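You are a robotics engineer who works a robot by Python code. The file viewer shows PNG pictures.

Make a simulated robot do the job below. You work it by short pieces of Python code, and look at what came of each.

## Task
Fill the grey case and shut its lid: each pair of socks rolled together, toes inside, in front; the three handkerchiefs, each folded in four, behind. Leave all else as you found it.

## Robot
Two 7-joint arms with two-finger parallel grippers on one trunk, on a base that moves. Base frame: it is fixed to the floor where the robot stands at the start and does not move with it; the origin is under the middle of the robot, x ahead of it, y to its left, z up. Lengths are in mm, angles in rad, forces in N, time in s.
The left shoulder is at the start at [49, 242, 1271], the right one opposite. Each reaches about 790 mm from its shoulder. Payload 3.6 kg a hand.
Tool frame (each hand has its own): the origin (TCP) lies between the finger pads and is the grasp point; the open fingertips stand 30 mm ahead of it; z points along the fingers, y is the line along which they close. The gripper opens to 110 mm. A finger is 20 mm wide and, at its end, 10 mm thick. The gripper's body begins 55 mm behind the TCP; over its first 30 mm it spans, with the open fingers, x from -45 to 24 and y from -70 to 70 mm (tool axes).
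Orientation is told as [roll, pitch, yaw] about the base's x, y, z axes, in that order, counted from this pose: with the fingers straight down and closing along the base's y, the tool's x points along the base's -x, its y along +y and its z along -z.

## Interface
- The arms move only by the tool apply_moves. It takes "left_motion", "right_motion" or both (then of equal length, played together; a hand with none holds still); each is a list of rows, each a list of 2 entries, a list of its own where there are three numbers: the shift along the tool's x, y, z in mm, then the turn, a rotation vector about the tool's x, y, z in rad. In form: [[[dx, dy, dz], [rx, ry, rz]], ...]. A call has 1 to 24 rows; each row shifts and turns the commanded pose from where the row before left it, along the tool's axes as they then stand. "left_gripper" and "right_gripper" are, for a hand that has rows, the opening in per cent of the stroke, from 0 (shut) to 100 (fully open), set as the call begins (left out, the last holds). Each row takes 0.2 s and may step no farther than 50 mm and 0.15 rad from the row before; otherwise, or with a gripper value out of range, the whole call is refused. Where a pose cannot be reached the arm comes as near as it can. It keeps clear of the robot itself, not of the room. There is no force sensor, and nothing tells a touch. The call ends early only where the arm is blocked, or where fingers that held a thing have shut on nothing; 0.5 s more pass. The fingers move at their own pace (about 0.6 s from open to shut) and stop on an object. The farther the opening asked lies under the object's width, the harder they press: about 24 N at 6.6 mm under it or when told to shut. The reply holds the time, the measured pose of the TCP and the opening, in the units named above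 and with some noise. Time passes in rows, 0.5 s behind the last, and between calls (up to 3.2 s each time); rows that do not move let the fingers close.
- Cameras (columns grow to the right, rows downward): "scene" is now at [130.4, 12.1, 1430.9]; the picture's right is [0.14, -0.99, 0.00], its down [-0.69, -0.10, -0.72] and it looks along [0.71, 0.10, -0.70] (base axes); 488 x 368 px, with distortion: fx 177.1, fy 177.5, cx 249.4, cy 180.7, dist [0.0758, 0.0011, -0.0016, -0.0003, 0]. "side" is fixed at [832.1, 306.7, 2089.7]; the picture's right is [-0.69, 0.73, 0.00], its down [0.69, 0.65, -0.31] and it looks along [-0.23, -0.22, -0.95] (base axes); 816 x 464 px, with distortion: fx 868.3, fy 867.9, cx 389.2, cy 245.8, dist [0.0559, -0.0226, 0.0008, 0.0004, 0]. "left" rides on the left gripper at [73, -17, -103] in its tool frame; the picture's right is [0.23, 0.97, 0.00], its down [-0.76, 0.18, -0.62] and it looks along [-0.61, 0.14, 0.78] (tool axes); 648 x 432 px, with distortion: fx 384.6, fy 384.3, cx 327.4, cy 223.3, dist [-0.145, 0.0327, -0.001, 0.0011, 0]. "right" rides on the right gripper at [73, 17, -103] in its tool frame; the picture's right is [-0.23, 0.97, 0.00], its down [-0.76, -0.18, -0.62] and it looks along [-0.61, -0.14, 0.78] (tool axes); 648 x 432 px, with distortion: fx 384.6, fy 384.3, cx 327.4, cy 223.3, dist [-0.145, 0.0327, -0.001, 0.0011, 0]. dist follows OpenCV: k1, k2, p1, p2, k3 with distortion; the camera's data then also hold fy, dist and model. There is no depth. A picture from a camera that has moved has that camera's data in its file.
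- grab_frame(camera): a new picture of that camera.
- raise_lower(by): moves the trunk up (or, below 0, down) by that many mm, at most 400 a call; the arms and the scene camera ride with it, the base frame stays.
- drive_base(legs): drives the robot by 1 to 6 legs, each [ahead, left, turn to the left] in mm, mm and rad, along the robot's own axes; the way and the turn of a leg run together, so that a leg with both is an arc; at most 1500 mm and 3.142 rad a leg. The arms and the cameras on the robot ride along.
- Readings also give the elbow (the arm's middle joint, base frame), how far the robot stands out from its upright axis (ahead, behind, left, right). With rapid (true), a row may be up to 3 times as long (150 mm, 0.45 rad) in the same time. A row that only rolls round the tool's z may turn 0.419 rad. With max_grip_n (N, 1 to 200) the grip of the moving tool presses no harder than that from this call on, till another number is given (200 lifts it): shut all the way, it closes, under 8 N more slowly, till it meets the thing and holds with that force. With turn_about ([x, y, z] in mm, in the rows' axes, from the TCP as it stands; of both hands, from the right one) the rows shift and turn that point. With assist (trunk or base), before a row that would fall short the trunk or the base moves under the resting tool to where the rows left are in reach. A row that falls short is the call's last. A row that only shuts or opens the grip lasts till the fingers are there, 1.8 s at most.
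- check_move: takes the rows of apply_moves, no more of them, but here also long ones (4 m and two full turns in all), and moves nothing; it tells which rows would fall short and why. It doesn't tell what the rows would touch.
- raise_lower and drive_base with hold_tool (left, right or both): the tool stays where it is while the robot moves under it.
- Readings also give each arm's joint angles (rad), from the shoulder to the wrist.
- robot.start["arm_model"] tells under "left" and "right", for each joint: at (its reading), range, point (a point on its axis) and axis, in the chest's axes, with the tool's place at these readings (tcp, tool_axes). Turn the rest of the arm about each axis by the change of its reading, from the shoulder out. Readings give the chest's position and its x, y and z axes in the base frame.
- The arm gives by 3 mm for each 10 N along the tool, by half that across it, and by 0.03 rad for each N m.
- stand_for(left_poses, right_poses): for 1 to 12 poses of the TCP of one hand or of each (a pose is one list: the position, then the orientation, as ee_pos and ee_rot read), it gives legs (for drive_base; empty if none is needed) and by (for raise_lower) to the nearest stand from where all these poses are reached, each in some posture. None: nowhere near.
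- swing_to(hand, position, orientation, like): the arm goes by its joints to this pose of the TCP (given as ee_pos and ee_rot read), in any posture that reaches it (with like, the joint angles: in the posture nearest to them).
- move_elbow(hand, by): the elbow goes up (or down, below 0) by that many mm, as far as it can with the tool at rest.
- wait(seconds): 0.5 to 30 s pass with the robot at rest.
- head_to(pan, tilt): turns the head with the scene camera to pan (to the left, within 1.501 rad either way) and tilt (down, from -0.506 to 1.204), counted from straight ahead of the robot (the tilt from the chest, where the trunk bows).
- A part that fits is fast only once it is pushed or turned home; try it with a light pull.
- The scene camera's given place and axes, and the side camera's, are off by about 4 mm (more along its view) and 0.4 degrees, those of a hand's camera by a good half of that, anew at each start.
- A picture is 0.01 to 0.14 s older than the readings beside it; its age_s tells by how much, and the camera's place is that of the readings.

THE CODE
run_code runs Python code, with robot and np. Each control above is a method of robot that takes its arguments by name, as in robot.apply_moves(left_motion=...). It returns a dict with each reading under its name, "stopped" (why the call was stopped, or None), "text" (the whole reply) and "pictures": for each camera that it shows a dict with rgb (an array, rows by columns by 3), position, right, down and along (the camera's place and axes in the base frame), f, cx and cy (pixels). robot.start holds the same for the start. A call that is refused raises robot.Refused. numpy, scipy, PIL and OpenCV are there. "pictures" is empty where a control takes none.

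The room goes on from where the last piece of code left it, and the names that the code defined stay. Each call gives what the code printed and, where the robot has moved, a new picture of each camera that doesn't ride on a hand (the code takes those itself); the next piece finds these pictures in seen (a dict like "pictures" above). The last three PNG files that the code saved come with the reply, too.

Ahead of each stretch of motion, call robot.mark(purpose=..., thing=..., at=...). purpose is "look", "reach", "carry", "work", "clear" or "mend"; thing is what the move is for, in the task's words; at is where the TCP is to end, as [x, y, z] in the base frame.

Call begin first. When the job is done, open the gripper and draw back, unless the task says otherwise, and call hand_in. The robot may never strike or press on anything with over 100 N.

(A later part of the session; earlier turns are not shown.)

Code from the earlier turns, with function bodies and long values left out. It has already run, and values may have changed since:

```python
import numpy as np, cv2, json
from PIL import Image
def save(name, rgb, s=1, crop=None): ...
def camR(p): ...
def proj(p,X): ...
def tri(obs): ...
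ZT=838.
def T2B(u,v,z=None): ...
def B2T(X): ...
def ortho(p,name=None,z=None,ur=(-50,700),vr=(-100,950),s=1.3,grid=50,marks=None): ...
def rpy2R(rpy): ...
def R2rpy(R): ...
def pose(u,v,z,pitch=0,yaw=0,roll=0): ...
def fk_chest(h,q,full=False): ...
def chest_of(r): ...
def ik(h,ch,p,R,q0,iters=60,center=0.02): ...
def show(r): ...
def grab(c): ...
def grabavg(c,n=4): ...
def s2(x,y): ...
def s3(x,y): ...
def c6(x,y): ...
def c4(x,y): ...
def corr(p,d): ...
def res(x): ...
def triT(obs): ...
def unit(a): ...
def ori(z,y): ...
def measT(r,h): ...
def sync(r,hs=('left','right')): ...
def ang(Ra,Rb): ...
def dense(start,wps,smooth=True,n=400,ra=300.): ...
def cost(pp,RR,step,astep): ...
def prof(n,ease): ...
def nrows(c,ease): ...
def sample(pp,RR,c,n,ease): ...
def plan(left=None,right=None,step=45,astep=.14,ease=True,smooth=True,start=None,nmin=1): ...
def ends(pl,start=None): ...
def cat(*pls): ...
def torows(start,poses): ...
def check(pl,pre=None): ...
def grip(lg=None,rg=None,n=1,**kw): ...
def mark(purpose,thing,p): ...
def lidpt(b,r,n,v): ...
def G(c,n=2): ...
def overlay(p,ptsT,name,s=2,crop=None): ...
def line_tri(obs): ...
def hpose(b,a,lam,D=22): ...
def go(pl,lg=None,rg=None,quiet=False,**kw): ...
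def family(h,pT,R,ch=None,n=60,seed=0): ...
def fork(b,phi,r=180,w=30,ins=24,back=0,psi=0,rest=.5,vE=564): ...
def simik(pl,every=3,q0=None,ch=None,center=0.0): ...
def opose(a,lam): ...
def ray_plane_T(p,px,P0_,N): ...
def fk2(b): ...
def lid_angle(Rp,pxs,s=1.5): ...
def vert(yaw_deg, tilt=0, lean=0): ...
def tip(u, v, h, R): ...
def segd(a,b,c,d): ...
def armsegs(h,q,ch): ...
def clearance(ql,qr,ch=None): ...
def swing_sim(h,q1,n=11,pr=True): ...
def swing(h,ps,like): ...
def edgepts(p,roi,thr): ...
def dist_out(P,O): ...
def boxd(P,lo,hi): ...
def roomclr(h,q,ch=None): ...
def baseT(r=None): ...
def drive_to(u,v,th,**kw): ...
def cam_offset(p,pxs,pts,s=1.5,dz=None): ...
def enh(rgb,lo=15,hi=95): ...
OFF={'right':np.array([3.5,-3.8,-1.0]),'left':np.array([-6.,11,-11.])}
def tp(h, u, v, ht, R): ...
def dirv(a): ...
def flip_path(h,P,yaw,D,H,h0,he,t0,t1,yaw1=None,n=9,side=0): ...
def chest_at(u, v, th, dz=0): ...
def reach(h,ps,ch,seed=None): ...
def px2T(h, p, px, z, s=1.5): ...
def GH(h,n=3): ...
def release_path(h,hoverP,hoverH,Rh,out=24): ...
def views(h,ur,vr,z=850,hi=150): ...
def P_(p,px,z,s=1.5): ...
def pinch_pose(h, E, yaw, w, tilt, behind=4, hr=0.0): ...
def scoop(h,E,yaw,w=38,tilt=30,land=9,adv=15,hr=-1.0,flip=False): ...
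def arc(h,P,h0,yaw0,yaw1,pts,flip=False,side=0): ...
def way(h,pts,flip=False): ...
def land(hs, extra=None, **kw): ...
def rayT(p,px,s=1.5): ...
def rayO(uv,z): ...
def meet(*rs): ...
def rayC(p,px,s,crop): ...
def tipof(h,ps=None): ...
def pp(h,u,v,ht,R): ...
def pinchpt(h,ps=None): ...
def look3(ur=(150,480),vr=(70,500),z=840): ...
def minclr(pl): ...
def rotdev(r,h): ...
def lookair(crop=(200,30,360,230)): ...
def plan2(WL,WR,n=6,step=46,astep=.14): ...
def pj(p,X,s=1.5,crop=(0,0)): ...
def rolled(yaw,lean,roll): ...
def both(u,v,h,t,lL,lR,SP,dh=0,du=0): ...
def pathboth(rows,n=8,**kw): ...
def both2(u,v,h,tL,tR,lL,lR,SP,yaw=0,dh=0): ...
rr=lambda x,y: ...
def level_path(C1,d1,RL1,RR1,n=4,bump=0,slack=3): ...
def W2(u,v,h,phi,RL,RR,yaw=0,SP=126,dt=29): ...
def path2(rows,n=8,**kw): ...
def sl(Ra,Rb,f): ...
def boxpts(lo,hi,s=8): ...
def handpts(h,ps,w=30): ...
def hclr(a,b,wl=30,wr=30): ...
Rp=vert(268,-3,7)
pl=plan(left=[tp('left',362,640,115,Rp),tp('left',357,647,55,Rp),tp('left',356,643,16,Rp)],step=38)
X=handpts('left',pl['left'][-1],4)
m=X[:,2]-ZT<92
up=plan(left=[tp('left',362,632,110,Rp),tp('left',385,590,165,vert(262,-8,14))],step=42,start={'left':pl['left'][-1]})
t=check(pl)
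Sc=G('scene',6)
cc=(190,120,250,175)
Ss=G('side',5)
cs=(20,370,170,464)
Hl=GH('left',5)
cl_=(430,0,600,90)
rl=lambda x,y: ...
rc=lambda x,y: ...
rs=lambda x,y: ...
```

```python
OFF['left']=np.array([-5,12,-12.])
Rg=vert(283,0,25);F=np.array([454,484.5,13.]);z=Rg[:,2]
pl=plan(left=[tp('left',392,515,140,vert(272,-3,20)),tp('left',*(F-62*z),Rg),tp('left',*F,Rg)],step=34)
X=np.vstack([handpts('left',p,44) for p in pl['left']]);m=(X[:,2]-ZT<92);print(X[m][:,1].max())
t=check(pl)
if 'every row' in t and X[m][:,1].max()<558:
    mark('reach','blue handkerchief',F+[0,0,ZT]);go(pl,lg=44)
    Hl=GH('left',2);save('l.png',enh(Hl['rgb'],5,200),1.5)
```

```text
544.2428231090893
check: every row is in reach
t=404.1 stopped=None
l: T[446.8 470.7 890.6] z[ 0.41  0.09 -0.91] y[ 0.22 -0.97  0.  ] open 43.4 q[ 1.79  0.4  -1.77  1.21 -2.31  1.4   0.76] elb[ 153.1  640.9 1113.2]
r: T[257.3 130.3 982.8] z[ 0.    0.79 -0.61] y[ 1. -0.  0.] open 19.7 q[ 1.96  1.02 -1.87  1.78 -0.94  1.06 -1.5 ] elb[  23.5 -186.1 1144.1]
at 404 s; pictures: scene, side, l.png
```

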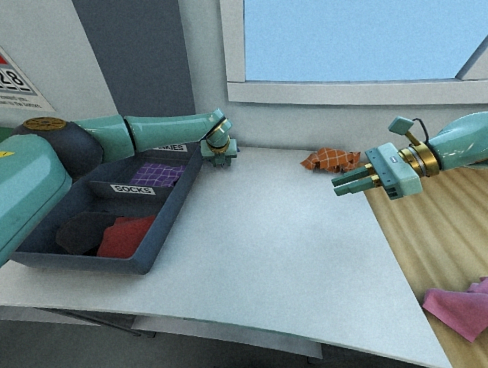

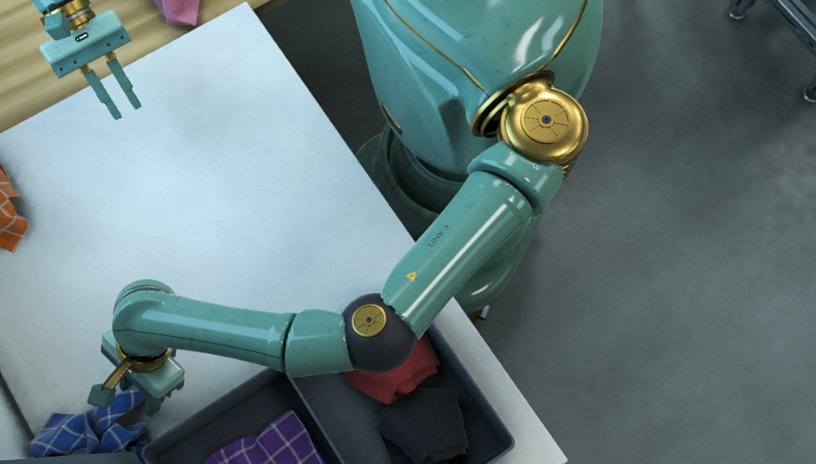

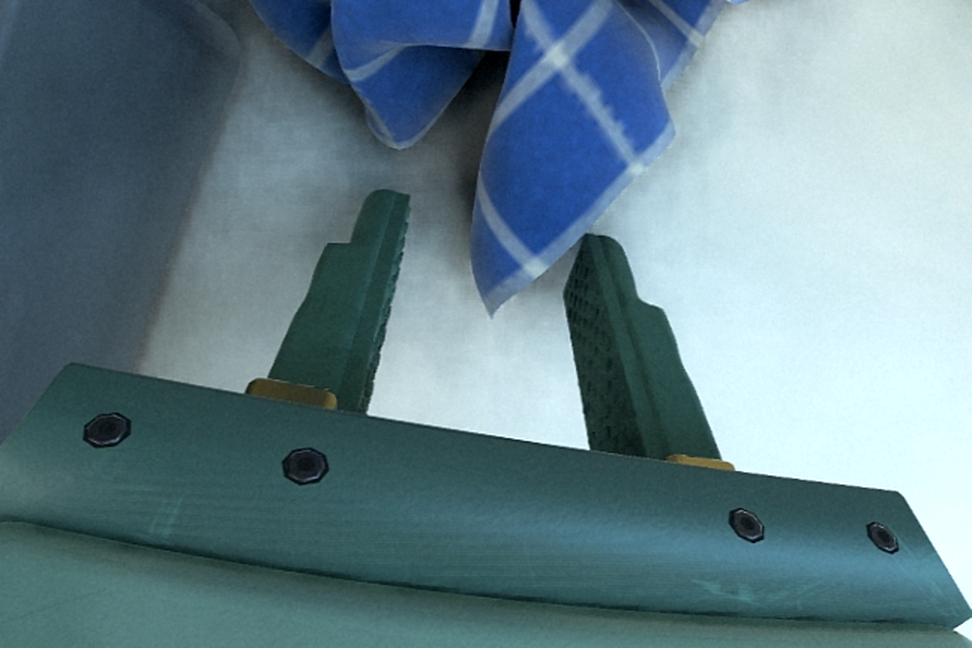

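```python
grip(lg=0)
Hl=GH('left',2);save('l.png',enh(Hl['rgb'],5,200),1.5)
```

```text
t=404.6 stopped=None
l: T[447.9 470.  890.6] z[ 0.41  0.09 -0.91] y[ 0.22 -0.98  0.  ] open 1.8 q[ 1.78  0.39 -1.77  1.2  -2.3   1.4   0.75] elb[ 153.6  638.7 1113. ]
r: T[257.5 130.2 982.7] z[-0.    0.79 -0.61] y[1. 0. 0.] open 19.7 q[ 1.96  1.02 -1.87  1.78 -0.94  1.06 -1.5 ] elb[  23.5 -186.1 1144.1]
at 405 s; pictures: scene, side, l.png
```

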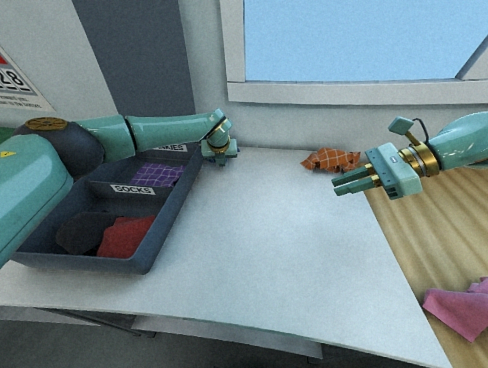

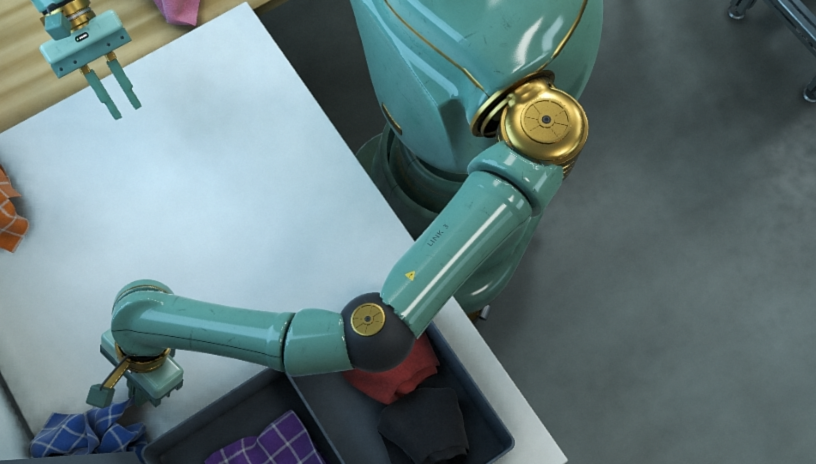

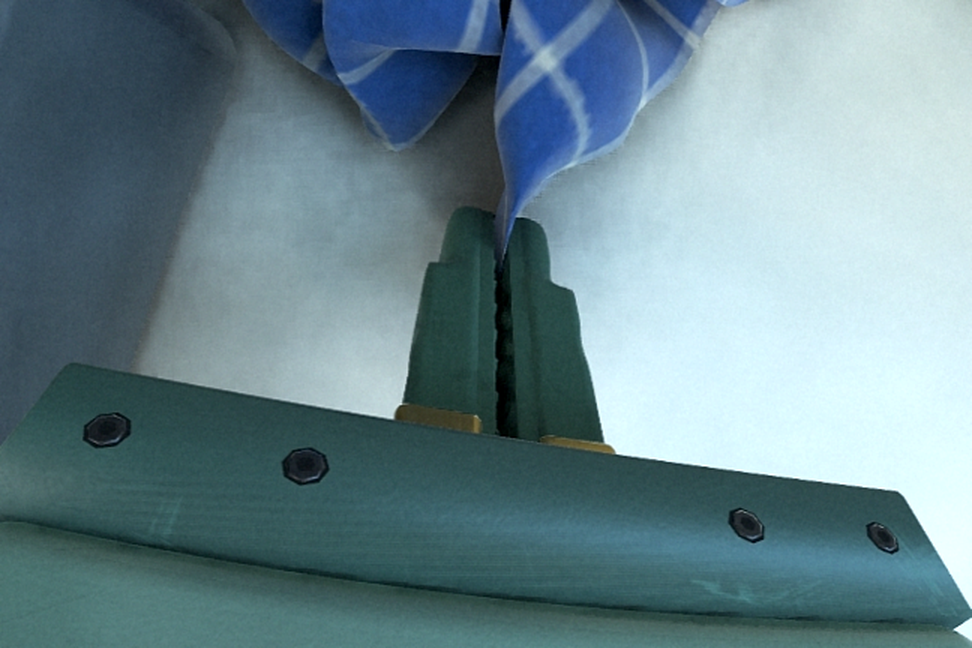

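```python
OFF['left']=np.array([-1,13,-11.5])
pl=plan(left=[tp('left',430,460,95,vert(270,0,25)),tp('left',355,415,255,vert(230,0,27)),tp('left',268,385,425,vert(185,0,30))],right=[tp('right',262,150,205,vert(0,0,78))],step=44,astep=.13)
t=check(pl);minclr(pl)
if 'every row' in t:
    mark('carry','blue handkerchief',[268,385,ZT+425]);go(pl,rg=60)
    for i in range(4):Hr=GH('right',1)
    Ss,Sc,Hr=lookair((180,10,340,230))
```

```text
check: every row is in reach
clearance [265, 266, 265, 261, 258, 258, 260, 264, 271, 279, 289, 299, 311, 324, 331] q [ 2.45  0.42 -1.5   1.12 -1.52  2.06 -1.21] [ 1.77  1.1  -1.64  1.72 -0.52  1.13 -1.83]
t=408.1 stopped=None
l: T[ 268.2  387.9 1300.6] z[ 0.05 -0.5  -0.87] y[-1.   -0.09  0.  ] open 1.8 q[ 2.44  0.42 -1.48  1.12 -1.54  2.08 -1.21] elb[  86.4  648.1 1302.1]
r: T[ 257.9  124.  1050.6] z[-0.    0.98 -0.21] y[1. 0. 0.] open 59.8 q[ 1.75  1.1  -1.61  1.72 -0.55  1.14 -1.82] elb[   4.4 -200.1 1112.1]
at 412 s; pictures: scene, side, r.png, c.png, s.png
```

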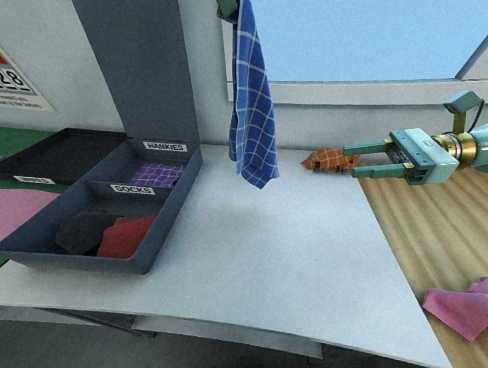

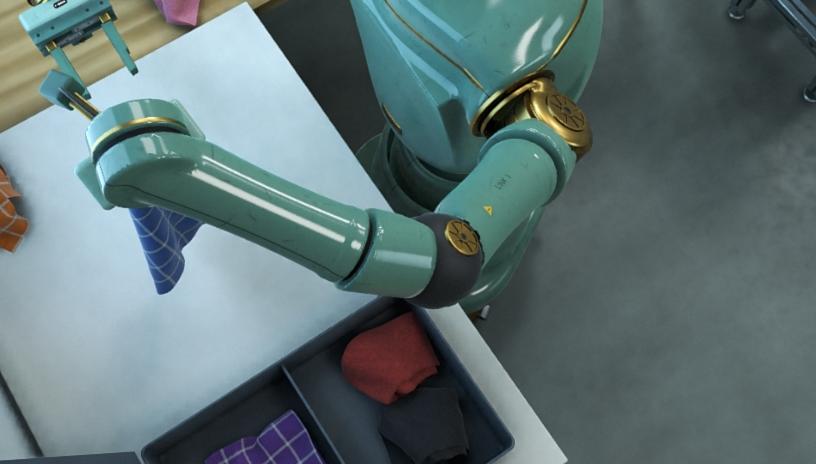

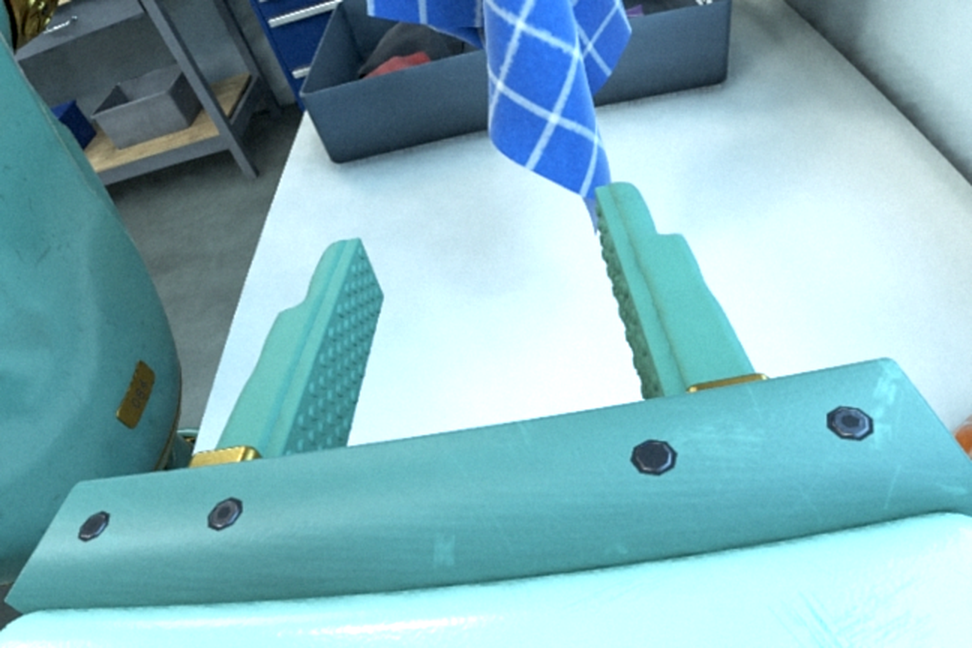

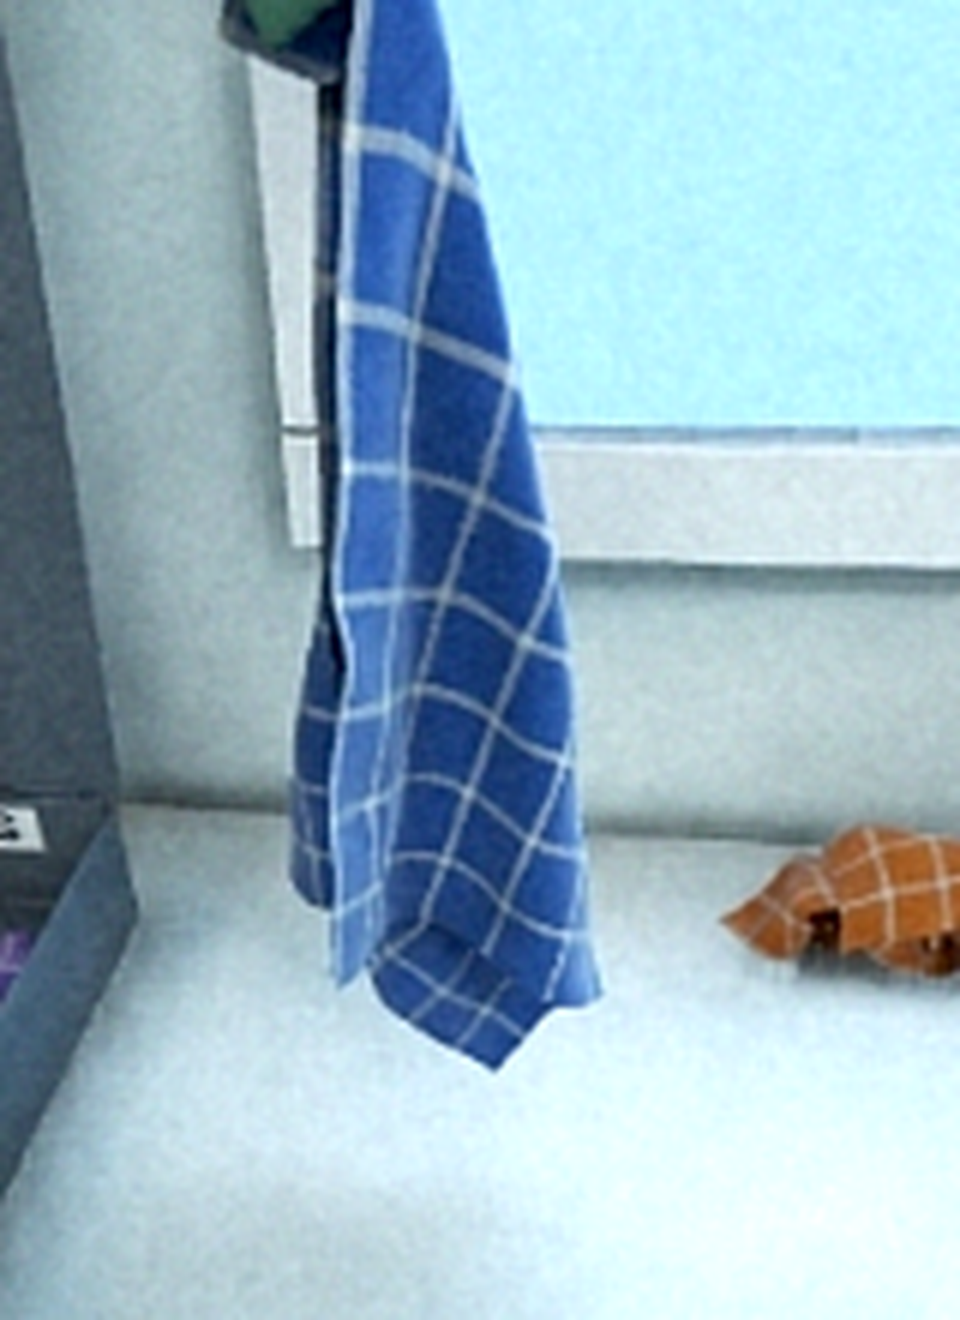

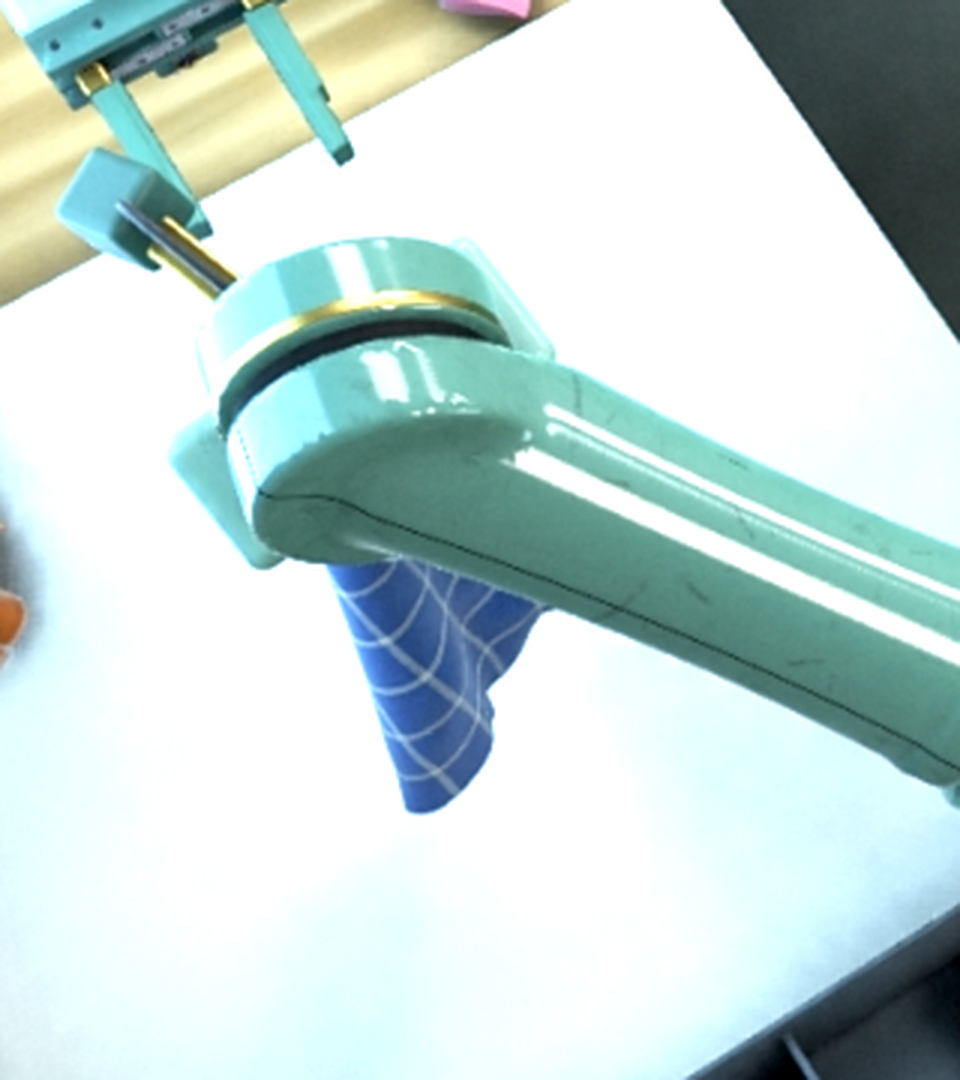

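```python
Hr=GH('right',3);Sc=G('scene',5);Hl=GH('left',2);Ss=G('side',3)
cr=(220,0,440,170);cc=(205,0,305,200);cs=(115,180,225,305)
save('r.png',enh(Hr['rgb'],10,200),5,cr);
a=Image.fromarray(enh(Sc['rgb'],10,200)).crop(cc).resize((600,1200),Image.LANCZOS);b=Image.fromarray(enh(Ss['rgb'],5,150)).crop(cs).resize((770,875),Image.LANCZOS)
im=Image.new('RGB',(1370,1200));im.paste(a,(0,0));im.paste(b,(600,0));im.save('c.png')
save('l.png',enh(Hl['rgb'],10,200),1.5)
```

```text
at 414 s; pictures: r.png, c.png, l.png
```

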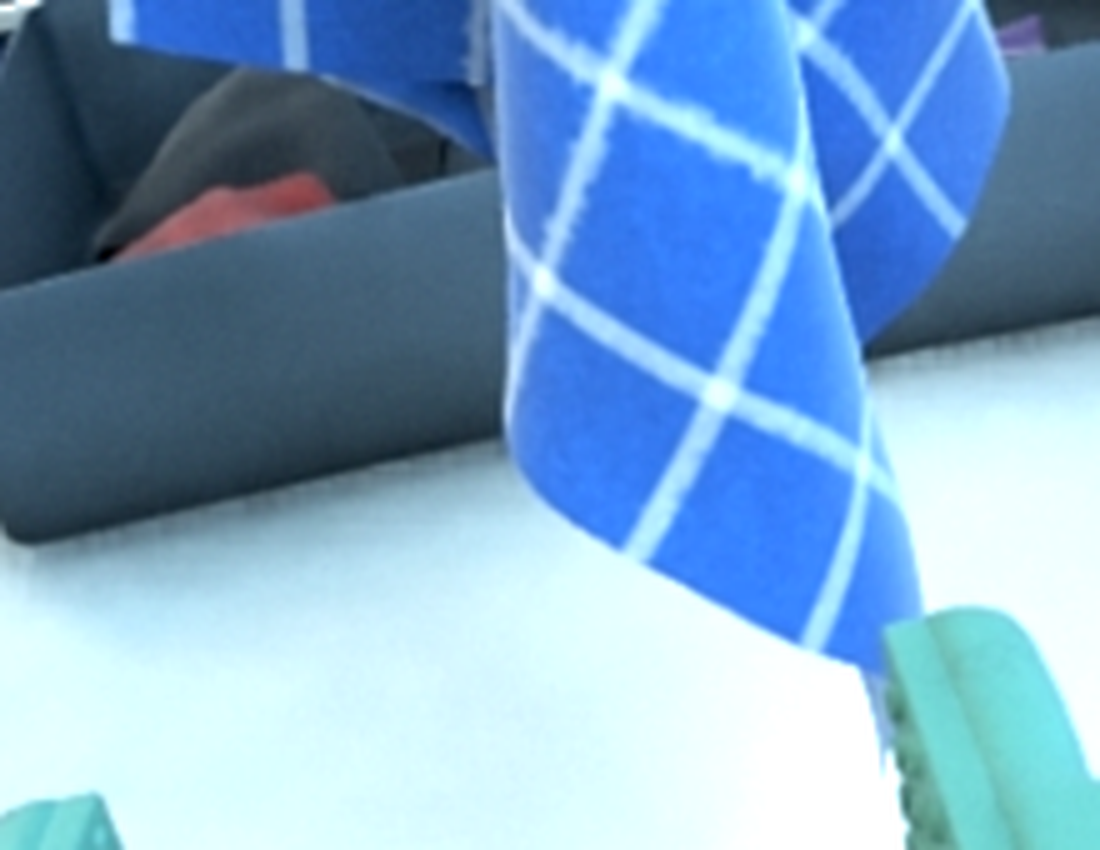

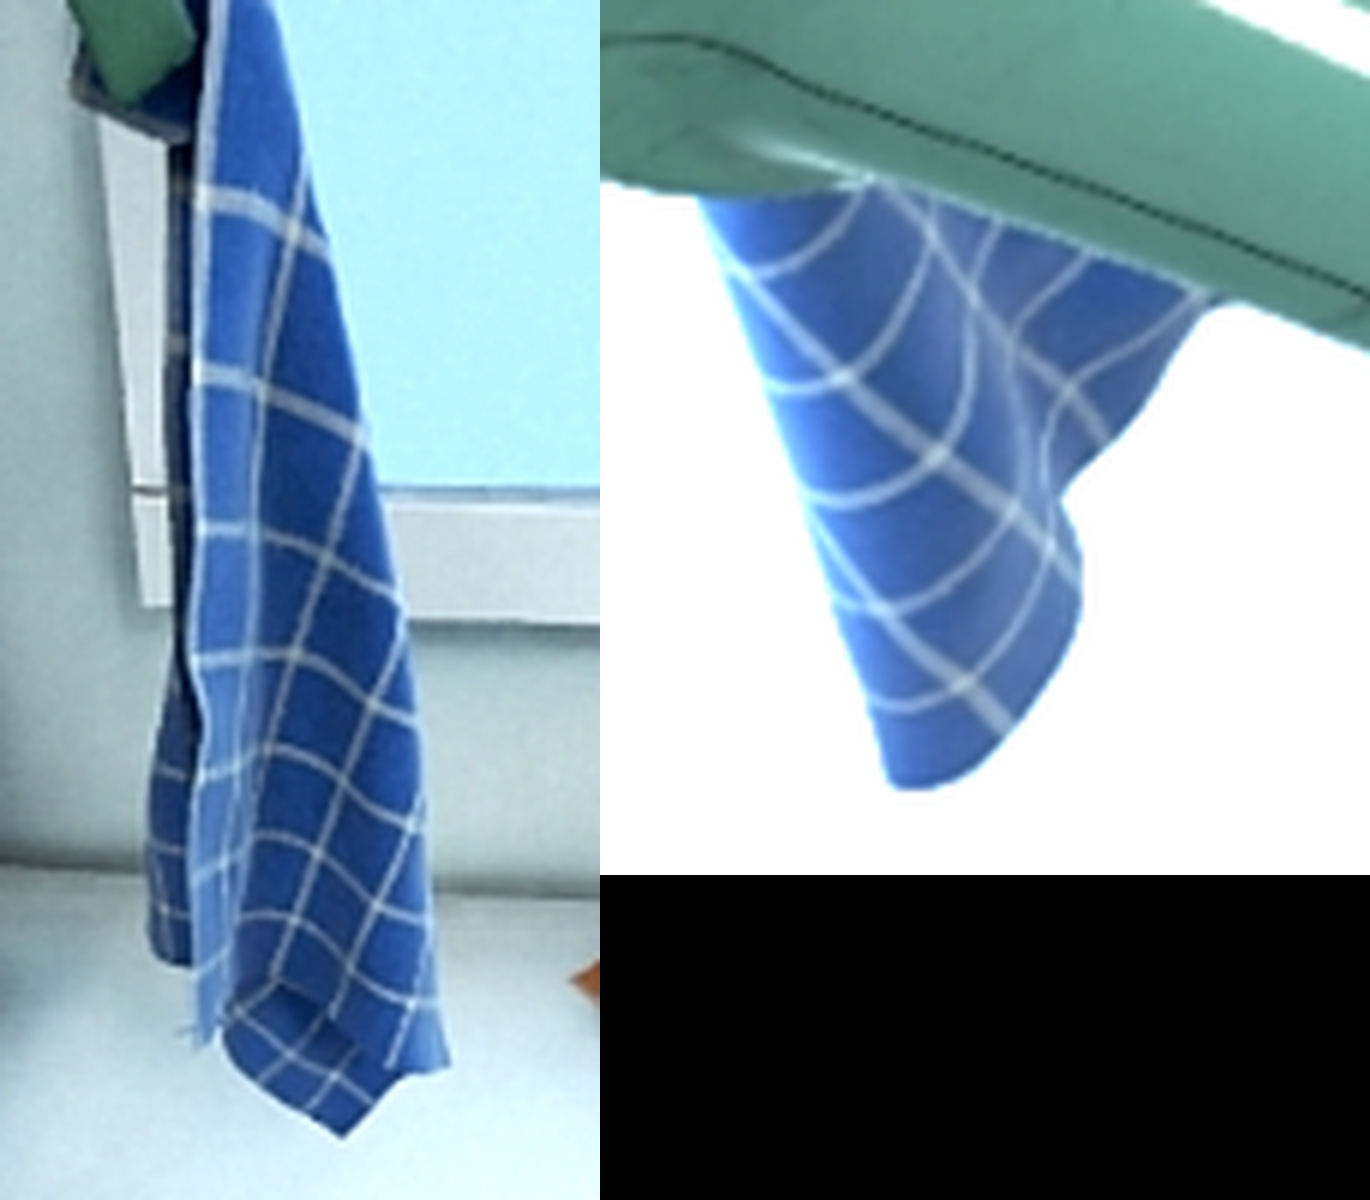

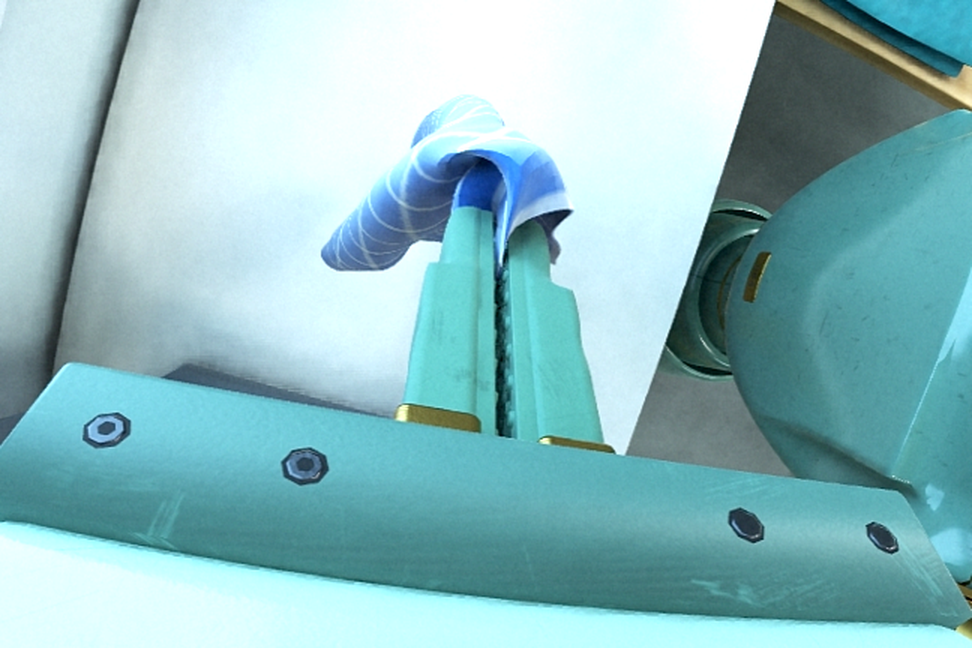

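```python
rr=lambda x,y:rayC(Hr,(x,y),5,cr);rc=lambda x,y:rayC(Sc,(x,y),6,cc);rs=lambda x,y:rayC(Ss,(x-600,y),7,cs);rl=lambda x,y:rayT(Hl,(x,y))
print('B',meet(rr(112,42),rc(200,1050)),meet(rr(112,42),rc(178,1032)),meet(rr(112,42),rl(556,263)))
print('D',meet(rc(178,1032),rs(1228,297)),meet(rc(200,1050),rs(1228,297)),meet(rc(178,1032),rl(556,263)))
print('B h1',meet(rr(293,68),rc(222,1010)),meet(rr(478,80),rc(272,980)))
print('C',meet(rr(885,770),rc(345,1137)))
print('lobe',meet(rr(520,480),rc(452,1065)))
Sc=G('scene',8);save('c.png',enh(Sc['rgb'],10,200),14,(222,125,290,195))
Hl=GH('left',4);save('l.png',enh(Hl['rgb'],10,230),6,(280,50,420,200))
```

```text
B (array([197.6, 373.1, 202.4]), [1.6, 1.6]) (array([198.6, 379.4, 203.8]), [5.6, 5.6]) (array([197.2, 378.4, 199. ]), [2.0, 2.0])
D (array([245.7, 383.9, 175.2]), [8.8, 8.8]) (array([246.5, 377.5, 164.3]), [6.9, 6.9]) (array([201.2, 380.2, 208.7]), [1.1, 1.1])
B h1 (array([227.2, 369.8, 192.9]), [3.5, 3.5]) (array([256.6, 355.6, 186.9]), [1.6, 1.6])
C (array([304.5, 324.1,  50.9]), [1.8, 1.8])
lobe (array([252.8, 283.5, 154.9]), [0.4, 0.4])
at 414 s; pictures: c.png, l.png
```

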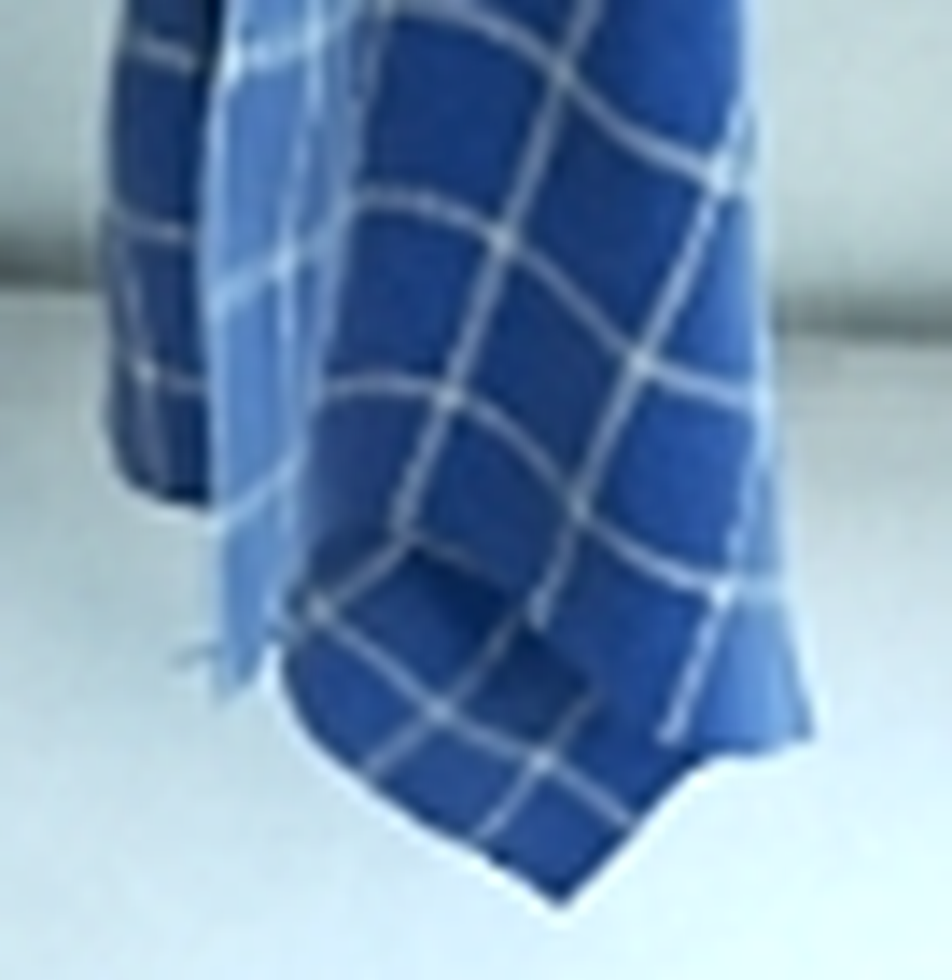

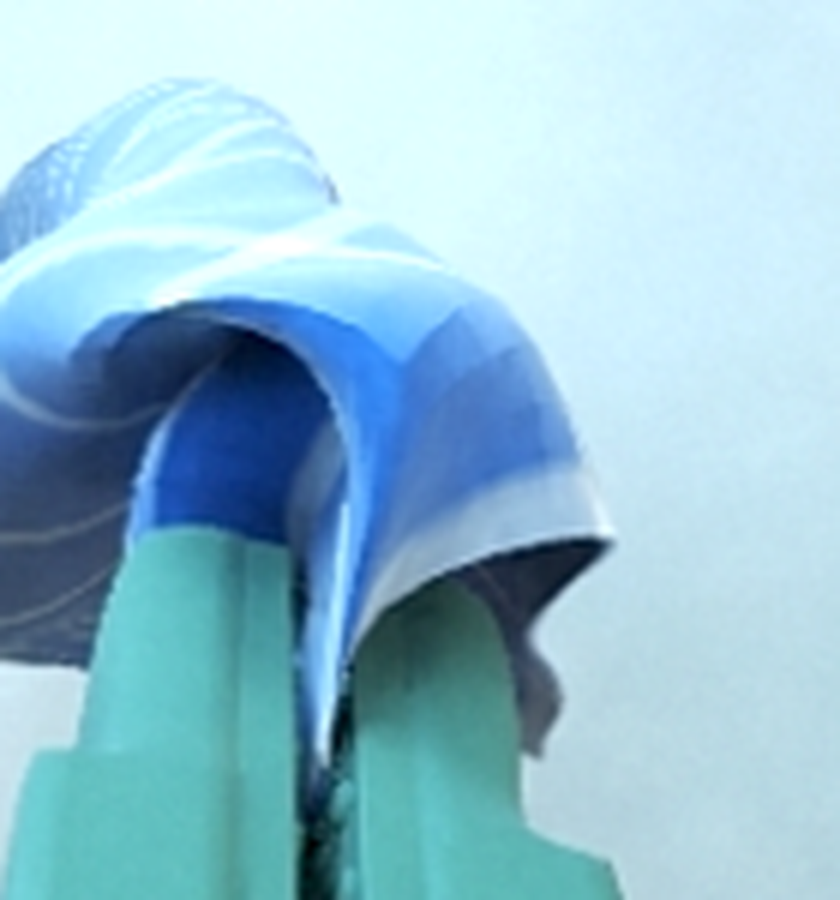

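```python
pl=plan(left=[tp('left',270,390,405,vert(262,0,10))],right=[tp('right',228,225,195,vert(-18,0,84))],astep=.11)
t=check(pl);minclr(pl)
def look4(cc=(205,0,325,220),cs=(100,130,260,320)):
    for i in range(5):Hr=GH('right',1)
    Sc=G('scene',4);Hr=GH('right',2);Hl=GH('left',1);Ss=G('side',2)
    save('r.png',enh(Hr['rgb'],10,200),1.5)
    a=Image.fromarray(enh(Sc['rgb'],10,200)).crop(cc);a=a.resize((a.width*6,a.height*6),Image.LANCZOS);b=Image.fromarray(enh(Ss['rgb'],5,150)).crop(cs);b=b.resize((b.width*5,b.height*5),Image.LANCZOS)
    im=Image.new('RGB',(a.width+b.width,max(a.height,b.height)));im.paste(a,(0,0));im.paste(b,(a.width,0));im.save('c.png')
    save('l.png',enh(Hl['rgb'],10,200),1.5)
    g=globals();g.update(Sc=Sc,Hr=Hr,Hl=Hl,Ss=Ss,rr=lambda x,y:rayT(Hr,(x,y)),rl=lambda x,y:rayT(Hl,(x,y)),rc=lambda x,y:rayC(Sc,(x,y),6,cc),rs=lambda x,y:rayC(Ss,(x-a.width,y),5,cs))
if 'every row' in t:
    mark('reach','blue handkerchief',[228,225,ZT+195]);go(pl,rg=60)
    look4()
```

```text
check: every row is in reach
clearance [327, 322, 316, 311, 305, 300, 294, 289, 284, 278, 273, 269, 264, 262] q [ 2.63  0.21 -1.77  1.07 -1.79  2.3  -0.07] [ 1.59  1.16 -1.57  2.2  -0.28  0.26 -1.61]
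t=417.1 stopped=None
l: T[ 265.6  378.2 1283.9] z[ 0.18 -0.03 -0.98] y[-0.14 -0.99  0.  ] open 1.8 q[ 2.63  0.21 -1.76  1.08 -1.8   2.29 -0.06] elb[  63.7  584.7 1346.8]
r: T[ 213.9  199.8 1037.5] z[ 0.31  0.95 -0.1 ] y[ 0.95 -0.31 -0.  ] open 59.8 q[ 1.58  1.17 -1.55  2.21 -0.3   0.26 -1.59] elb[ -16.7 -210.5 1087.8]
at 418 s; pictures: scene, side, r.png, c.png, l.png
```

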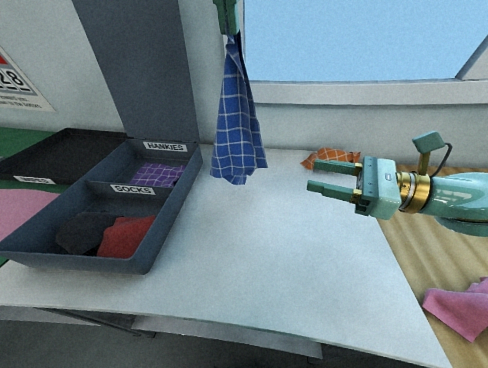

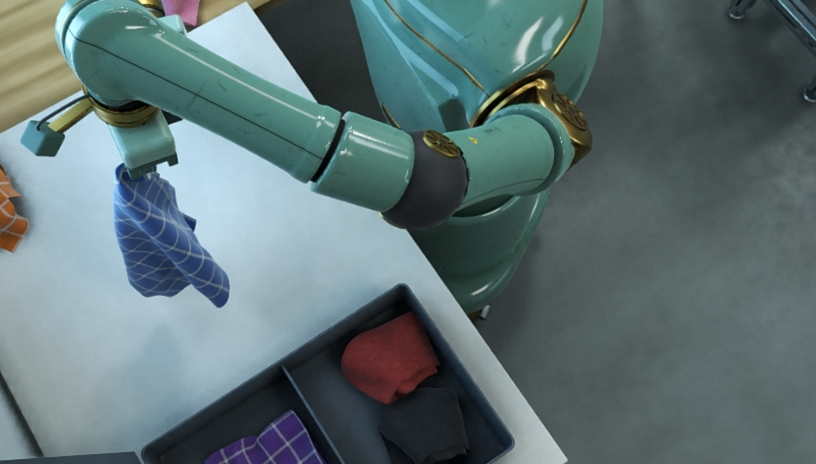

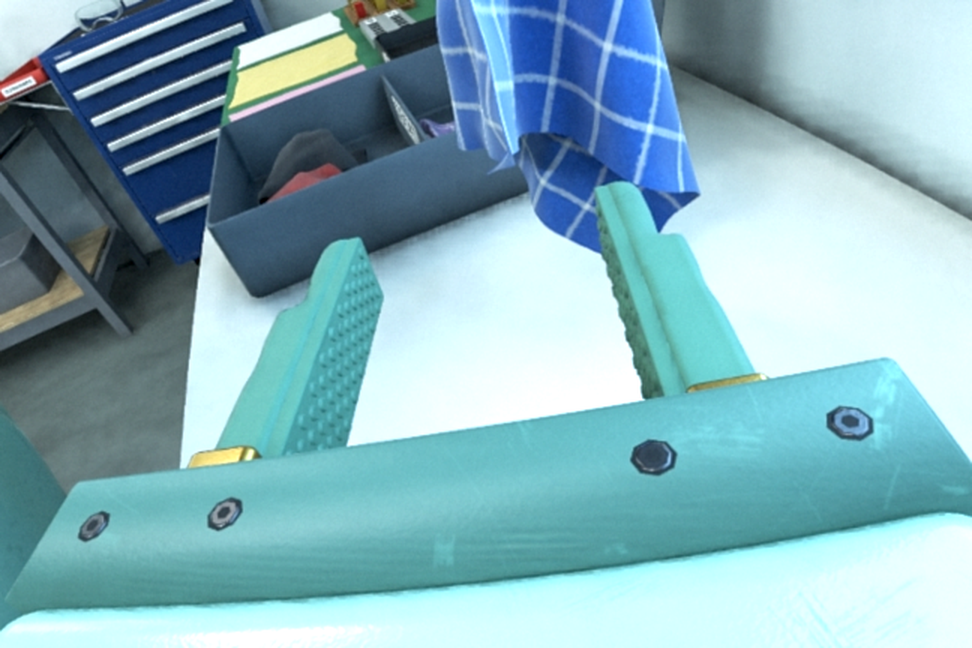

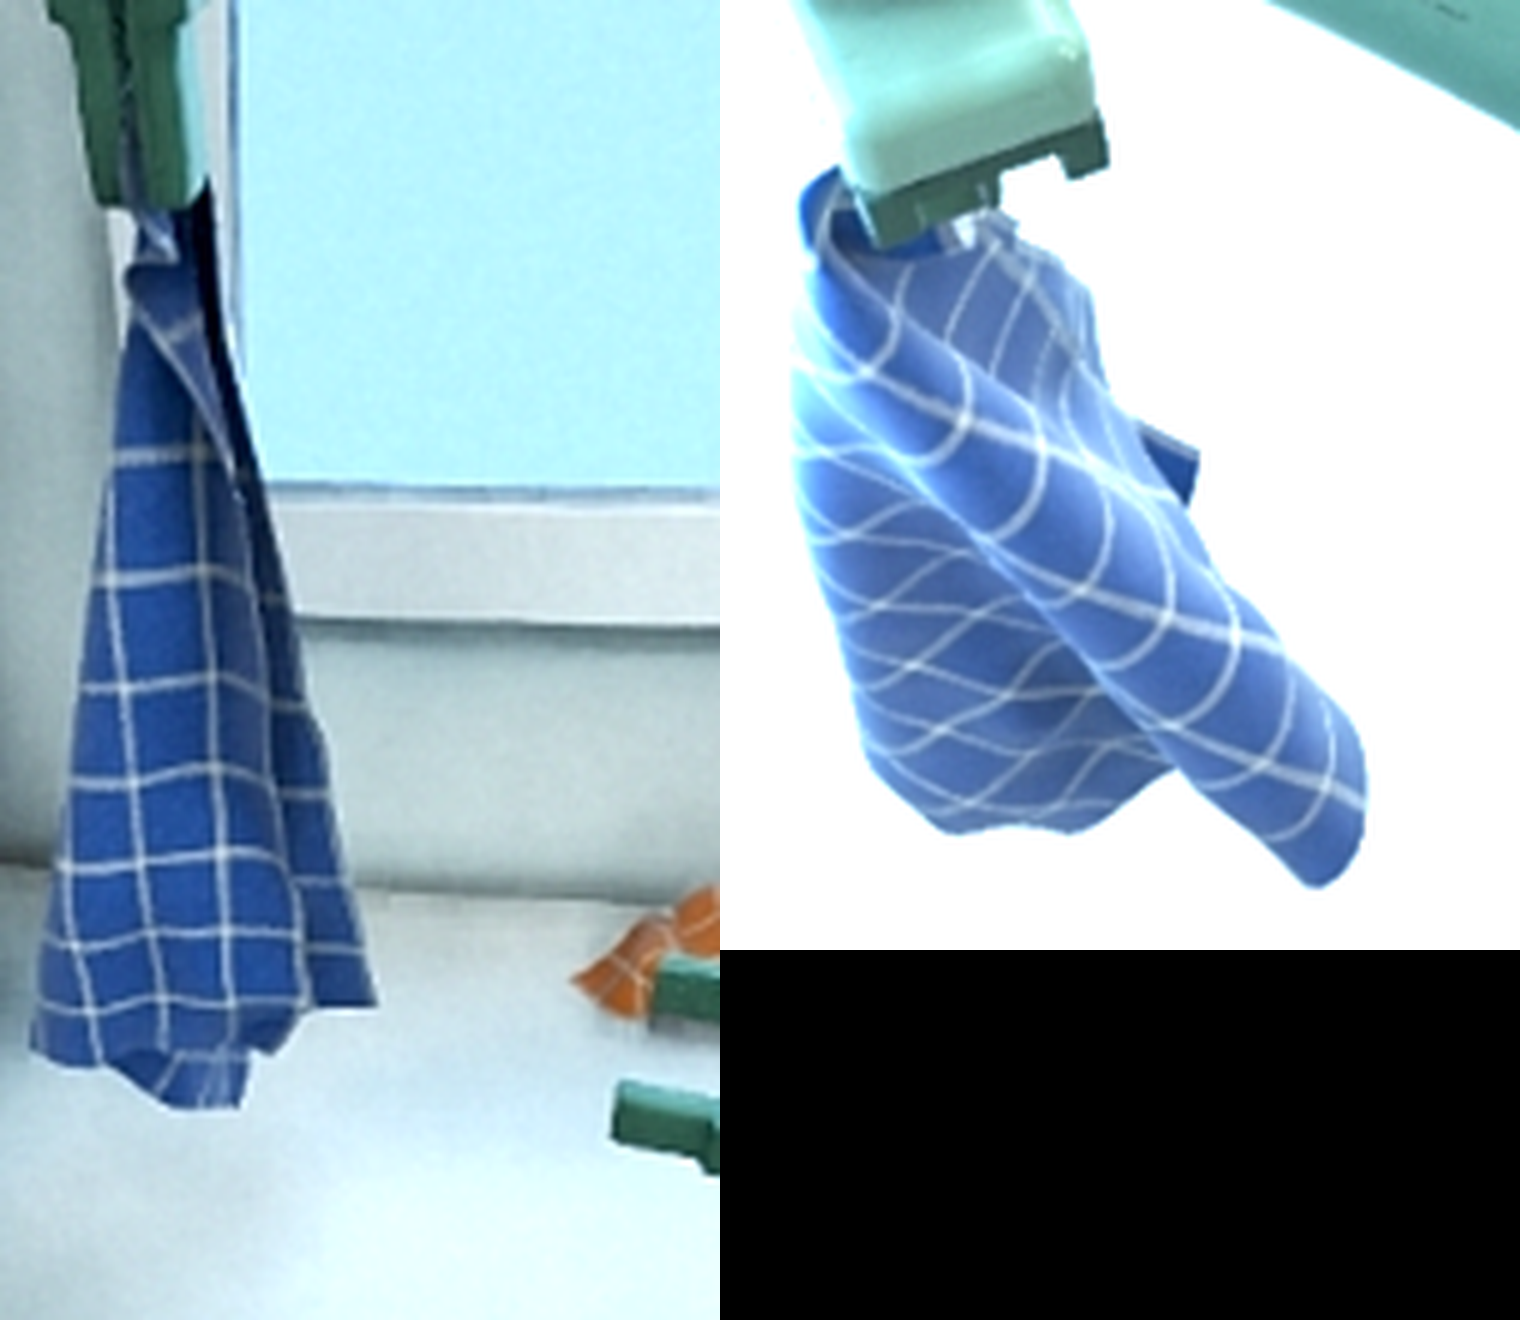

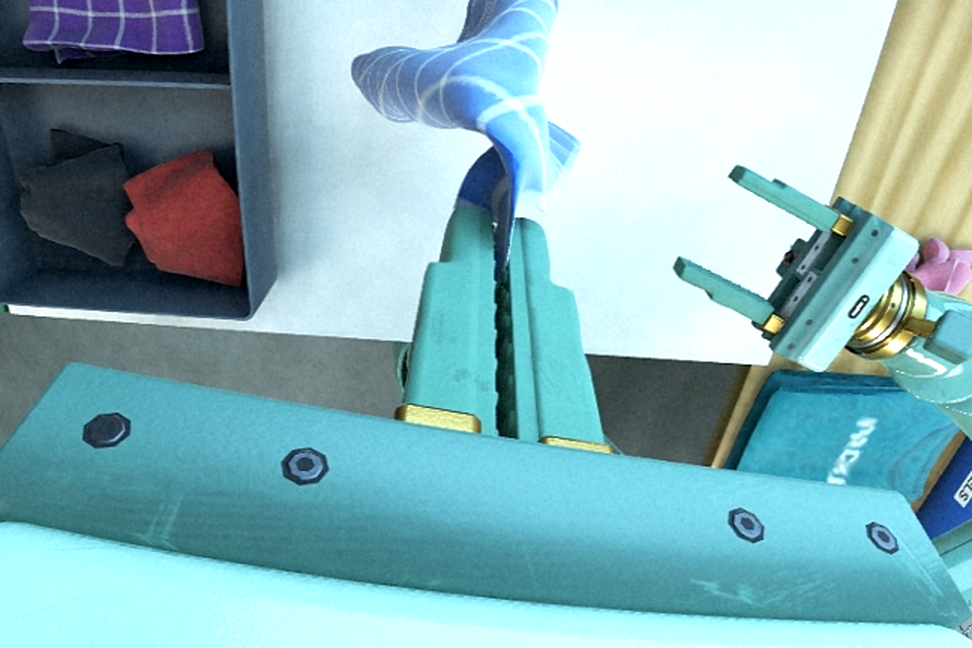

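```python
print('B',meet(rr(514,157),rc(378,1006)),meet(rr(514,157),rc(378,1006),rl(581,145)))
print('Be1',meet(rr(503,85),rc(360,952)),'Bh1',meet(rr(520,137),rc(308,1008)))
print('D',meet(rr(490,173),rc(272,1053)),meet(rr(490,173),rs(1198,452)),'De',meet(rr(497,125),rc(303,1003)))
Hr2=GH('right',4);save('r.png',enh(Hr2['rgb'],10,220),7,(280,0,420,150))
```

```text
B (array([262.3, 314.3, 172.6]), [1.8, 1.8]) (array([261.9, 317.5, 171.5]), [1.9, 3.9, 4.0])
Be1 (array([265.9, 323.3, 198. ]), [0.1, 0.1]) Bh1 (array([273.3, 343.2, 163.4]), [1.1, 1.1])
D (array([259.4, 356.2, 146.5]), [1.3, 1.3]) (array([258.4, 354.2, 146.5]), [0.1, 0.1]) De (array([264.6, 344.6, 172.7]), [0.7, 0.7])
at 418 s; pictures: r.png
```

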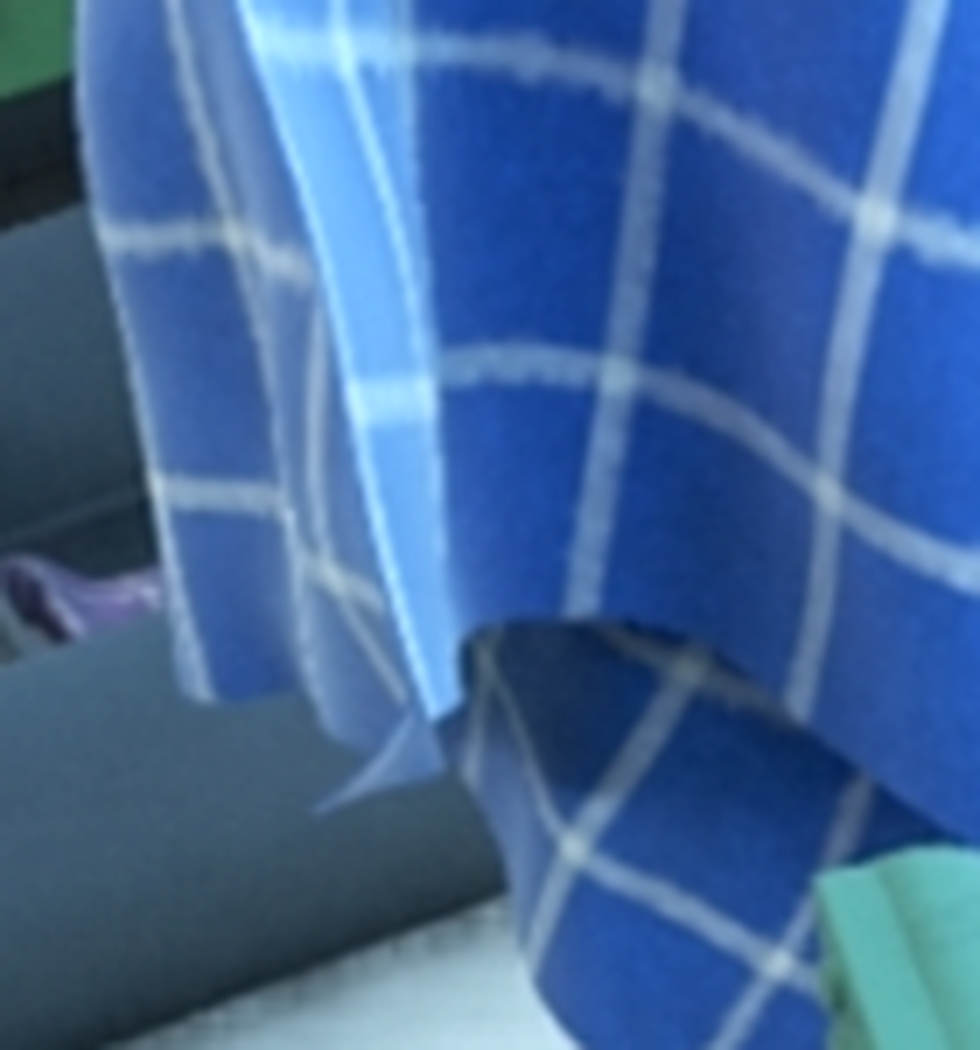

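```python
Rg=vert(-18,0,88);z=Rg[:,2];F=np.array([268.5,334,176.])
pl=plan(right=[tp('right',*(F-48*z),Rg),tp('right',*F,Rg)],step=34);simik(pl,2)
t=check(pl)
if 'every row' in t:
    mark('reach','blue handkerchief',F+[0,0,ZT]);go(pl,rg=44)
    Hr=GH('right',1);Sc=G('scene',2)
    save('r.png',enh(Hr['rgb'],10,200),1.5);save('c.png',enh(Sc['rgb'],10,200),7,(195,90,335,215))
```

```text
r 0 [ 222.  215. 1030.] [ 1.53  1.1  -1.52  2.18 -0.29  0.23 -1.61] err 0.0 0.0 elb [  -2. -201. 1077.]
r 2 [ 242.  268. 1017.] [ 1.42  0.9  -1.45  2.08 -0.26  0.13 -1.66] err 0.0 0.0 elb [  40. -164. 1044.]
r 4 [ 256.  309. 1016.] [ 1.46  0.76 -1.49  2.01 -0.25  0.04 -1.63] err 0.0 0.0 elb [  72. -132. 1041.]
check: every row is in reach
t=419.3 stopped=None
l: T[ 265.8  378.2 1283.7] z[ 0.18 -0.03 -0.98] y[-0.14 -0.99  0.  ] open 1.8 q[ 2.63  0.21 -1.76  1.08 -1.8   2.29 -0.06] elb[  63.7  584.7 1346.8]
r: T[ 255.2  310.1 1016. ] z[ 0.31  0.95 -0.03] y[ 0.95 -0.31  0.  ] open 43.7 q[ 1.45  0.76 -1.49  2.01 -0.28  0.04 -1.59] elb[  70.8 -131.2 1041.3]
at 419 s; pictures: scene, side, r.png, c.png
```

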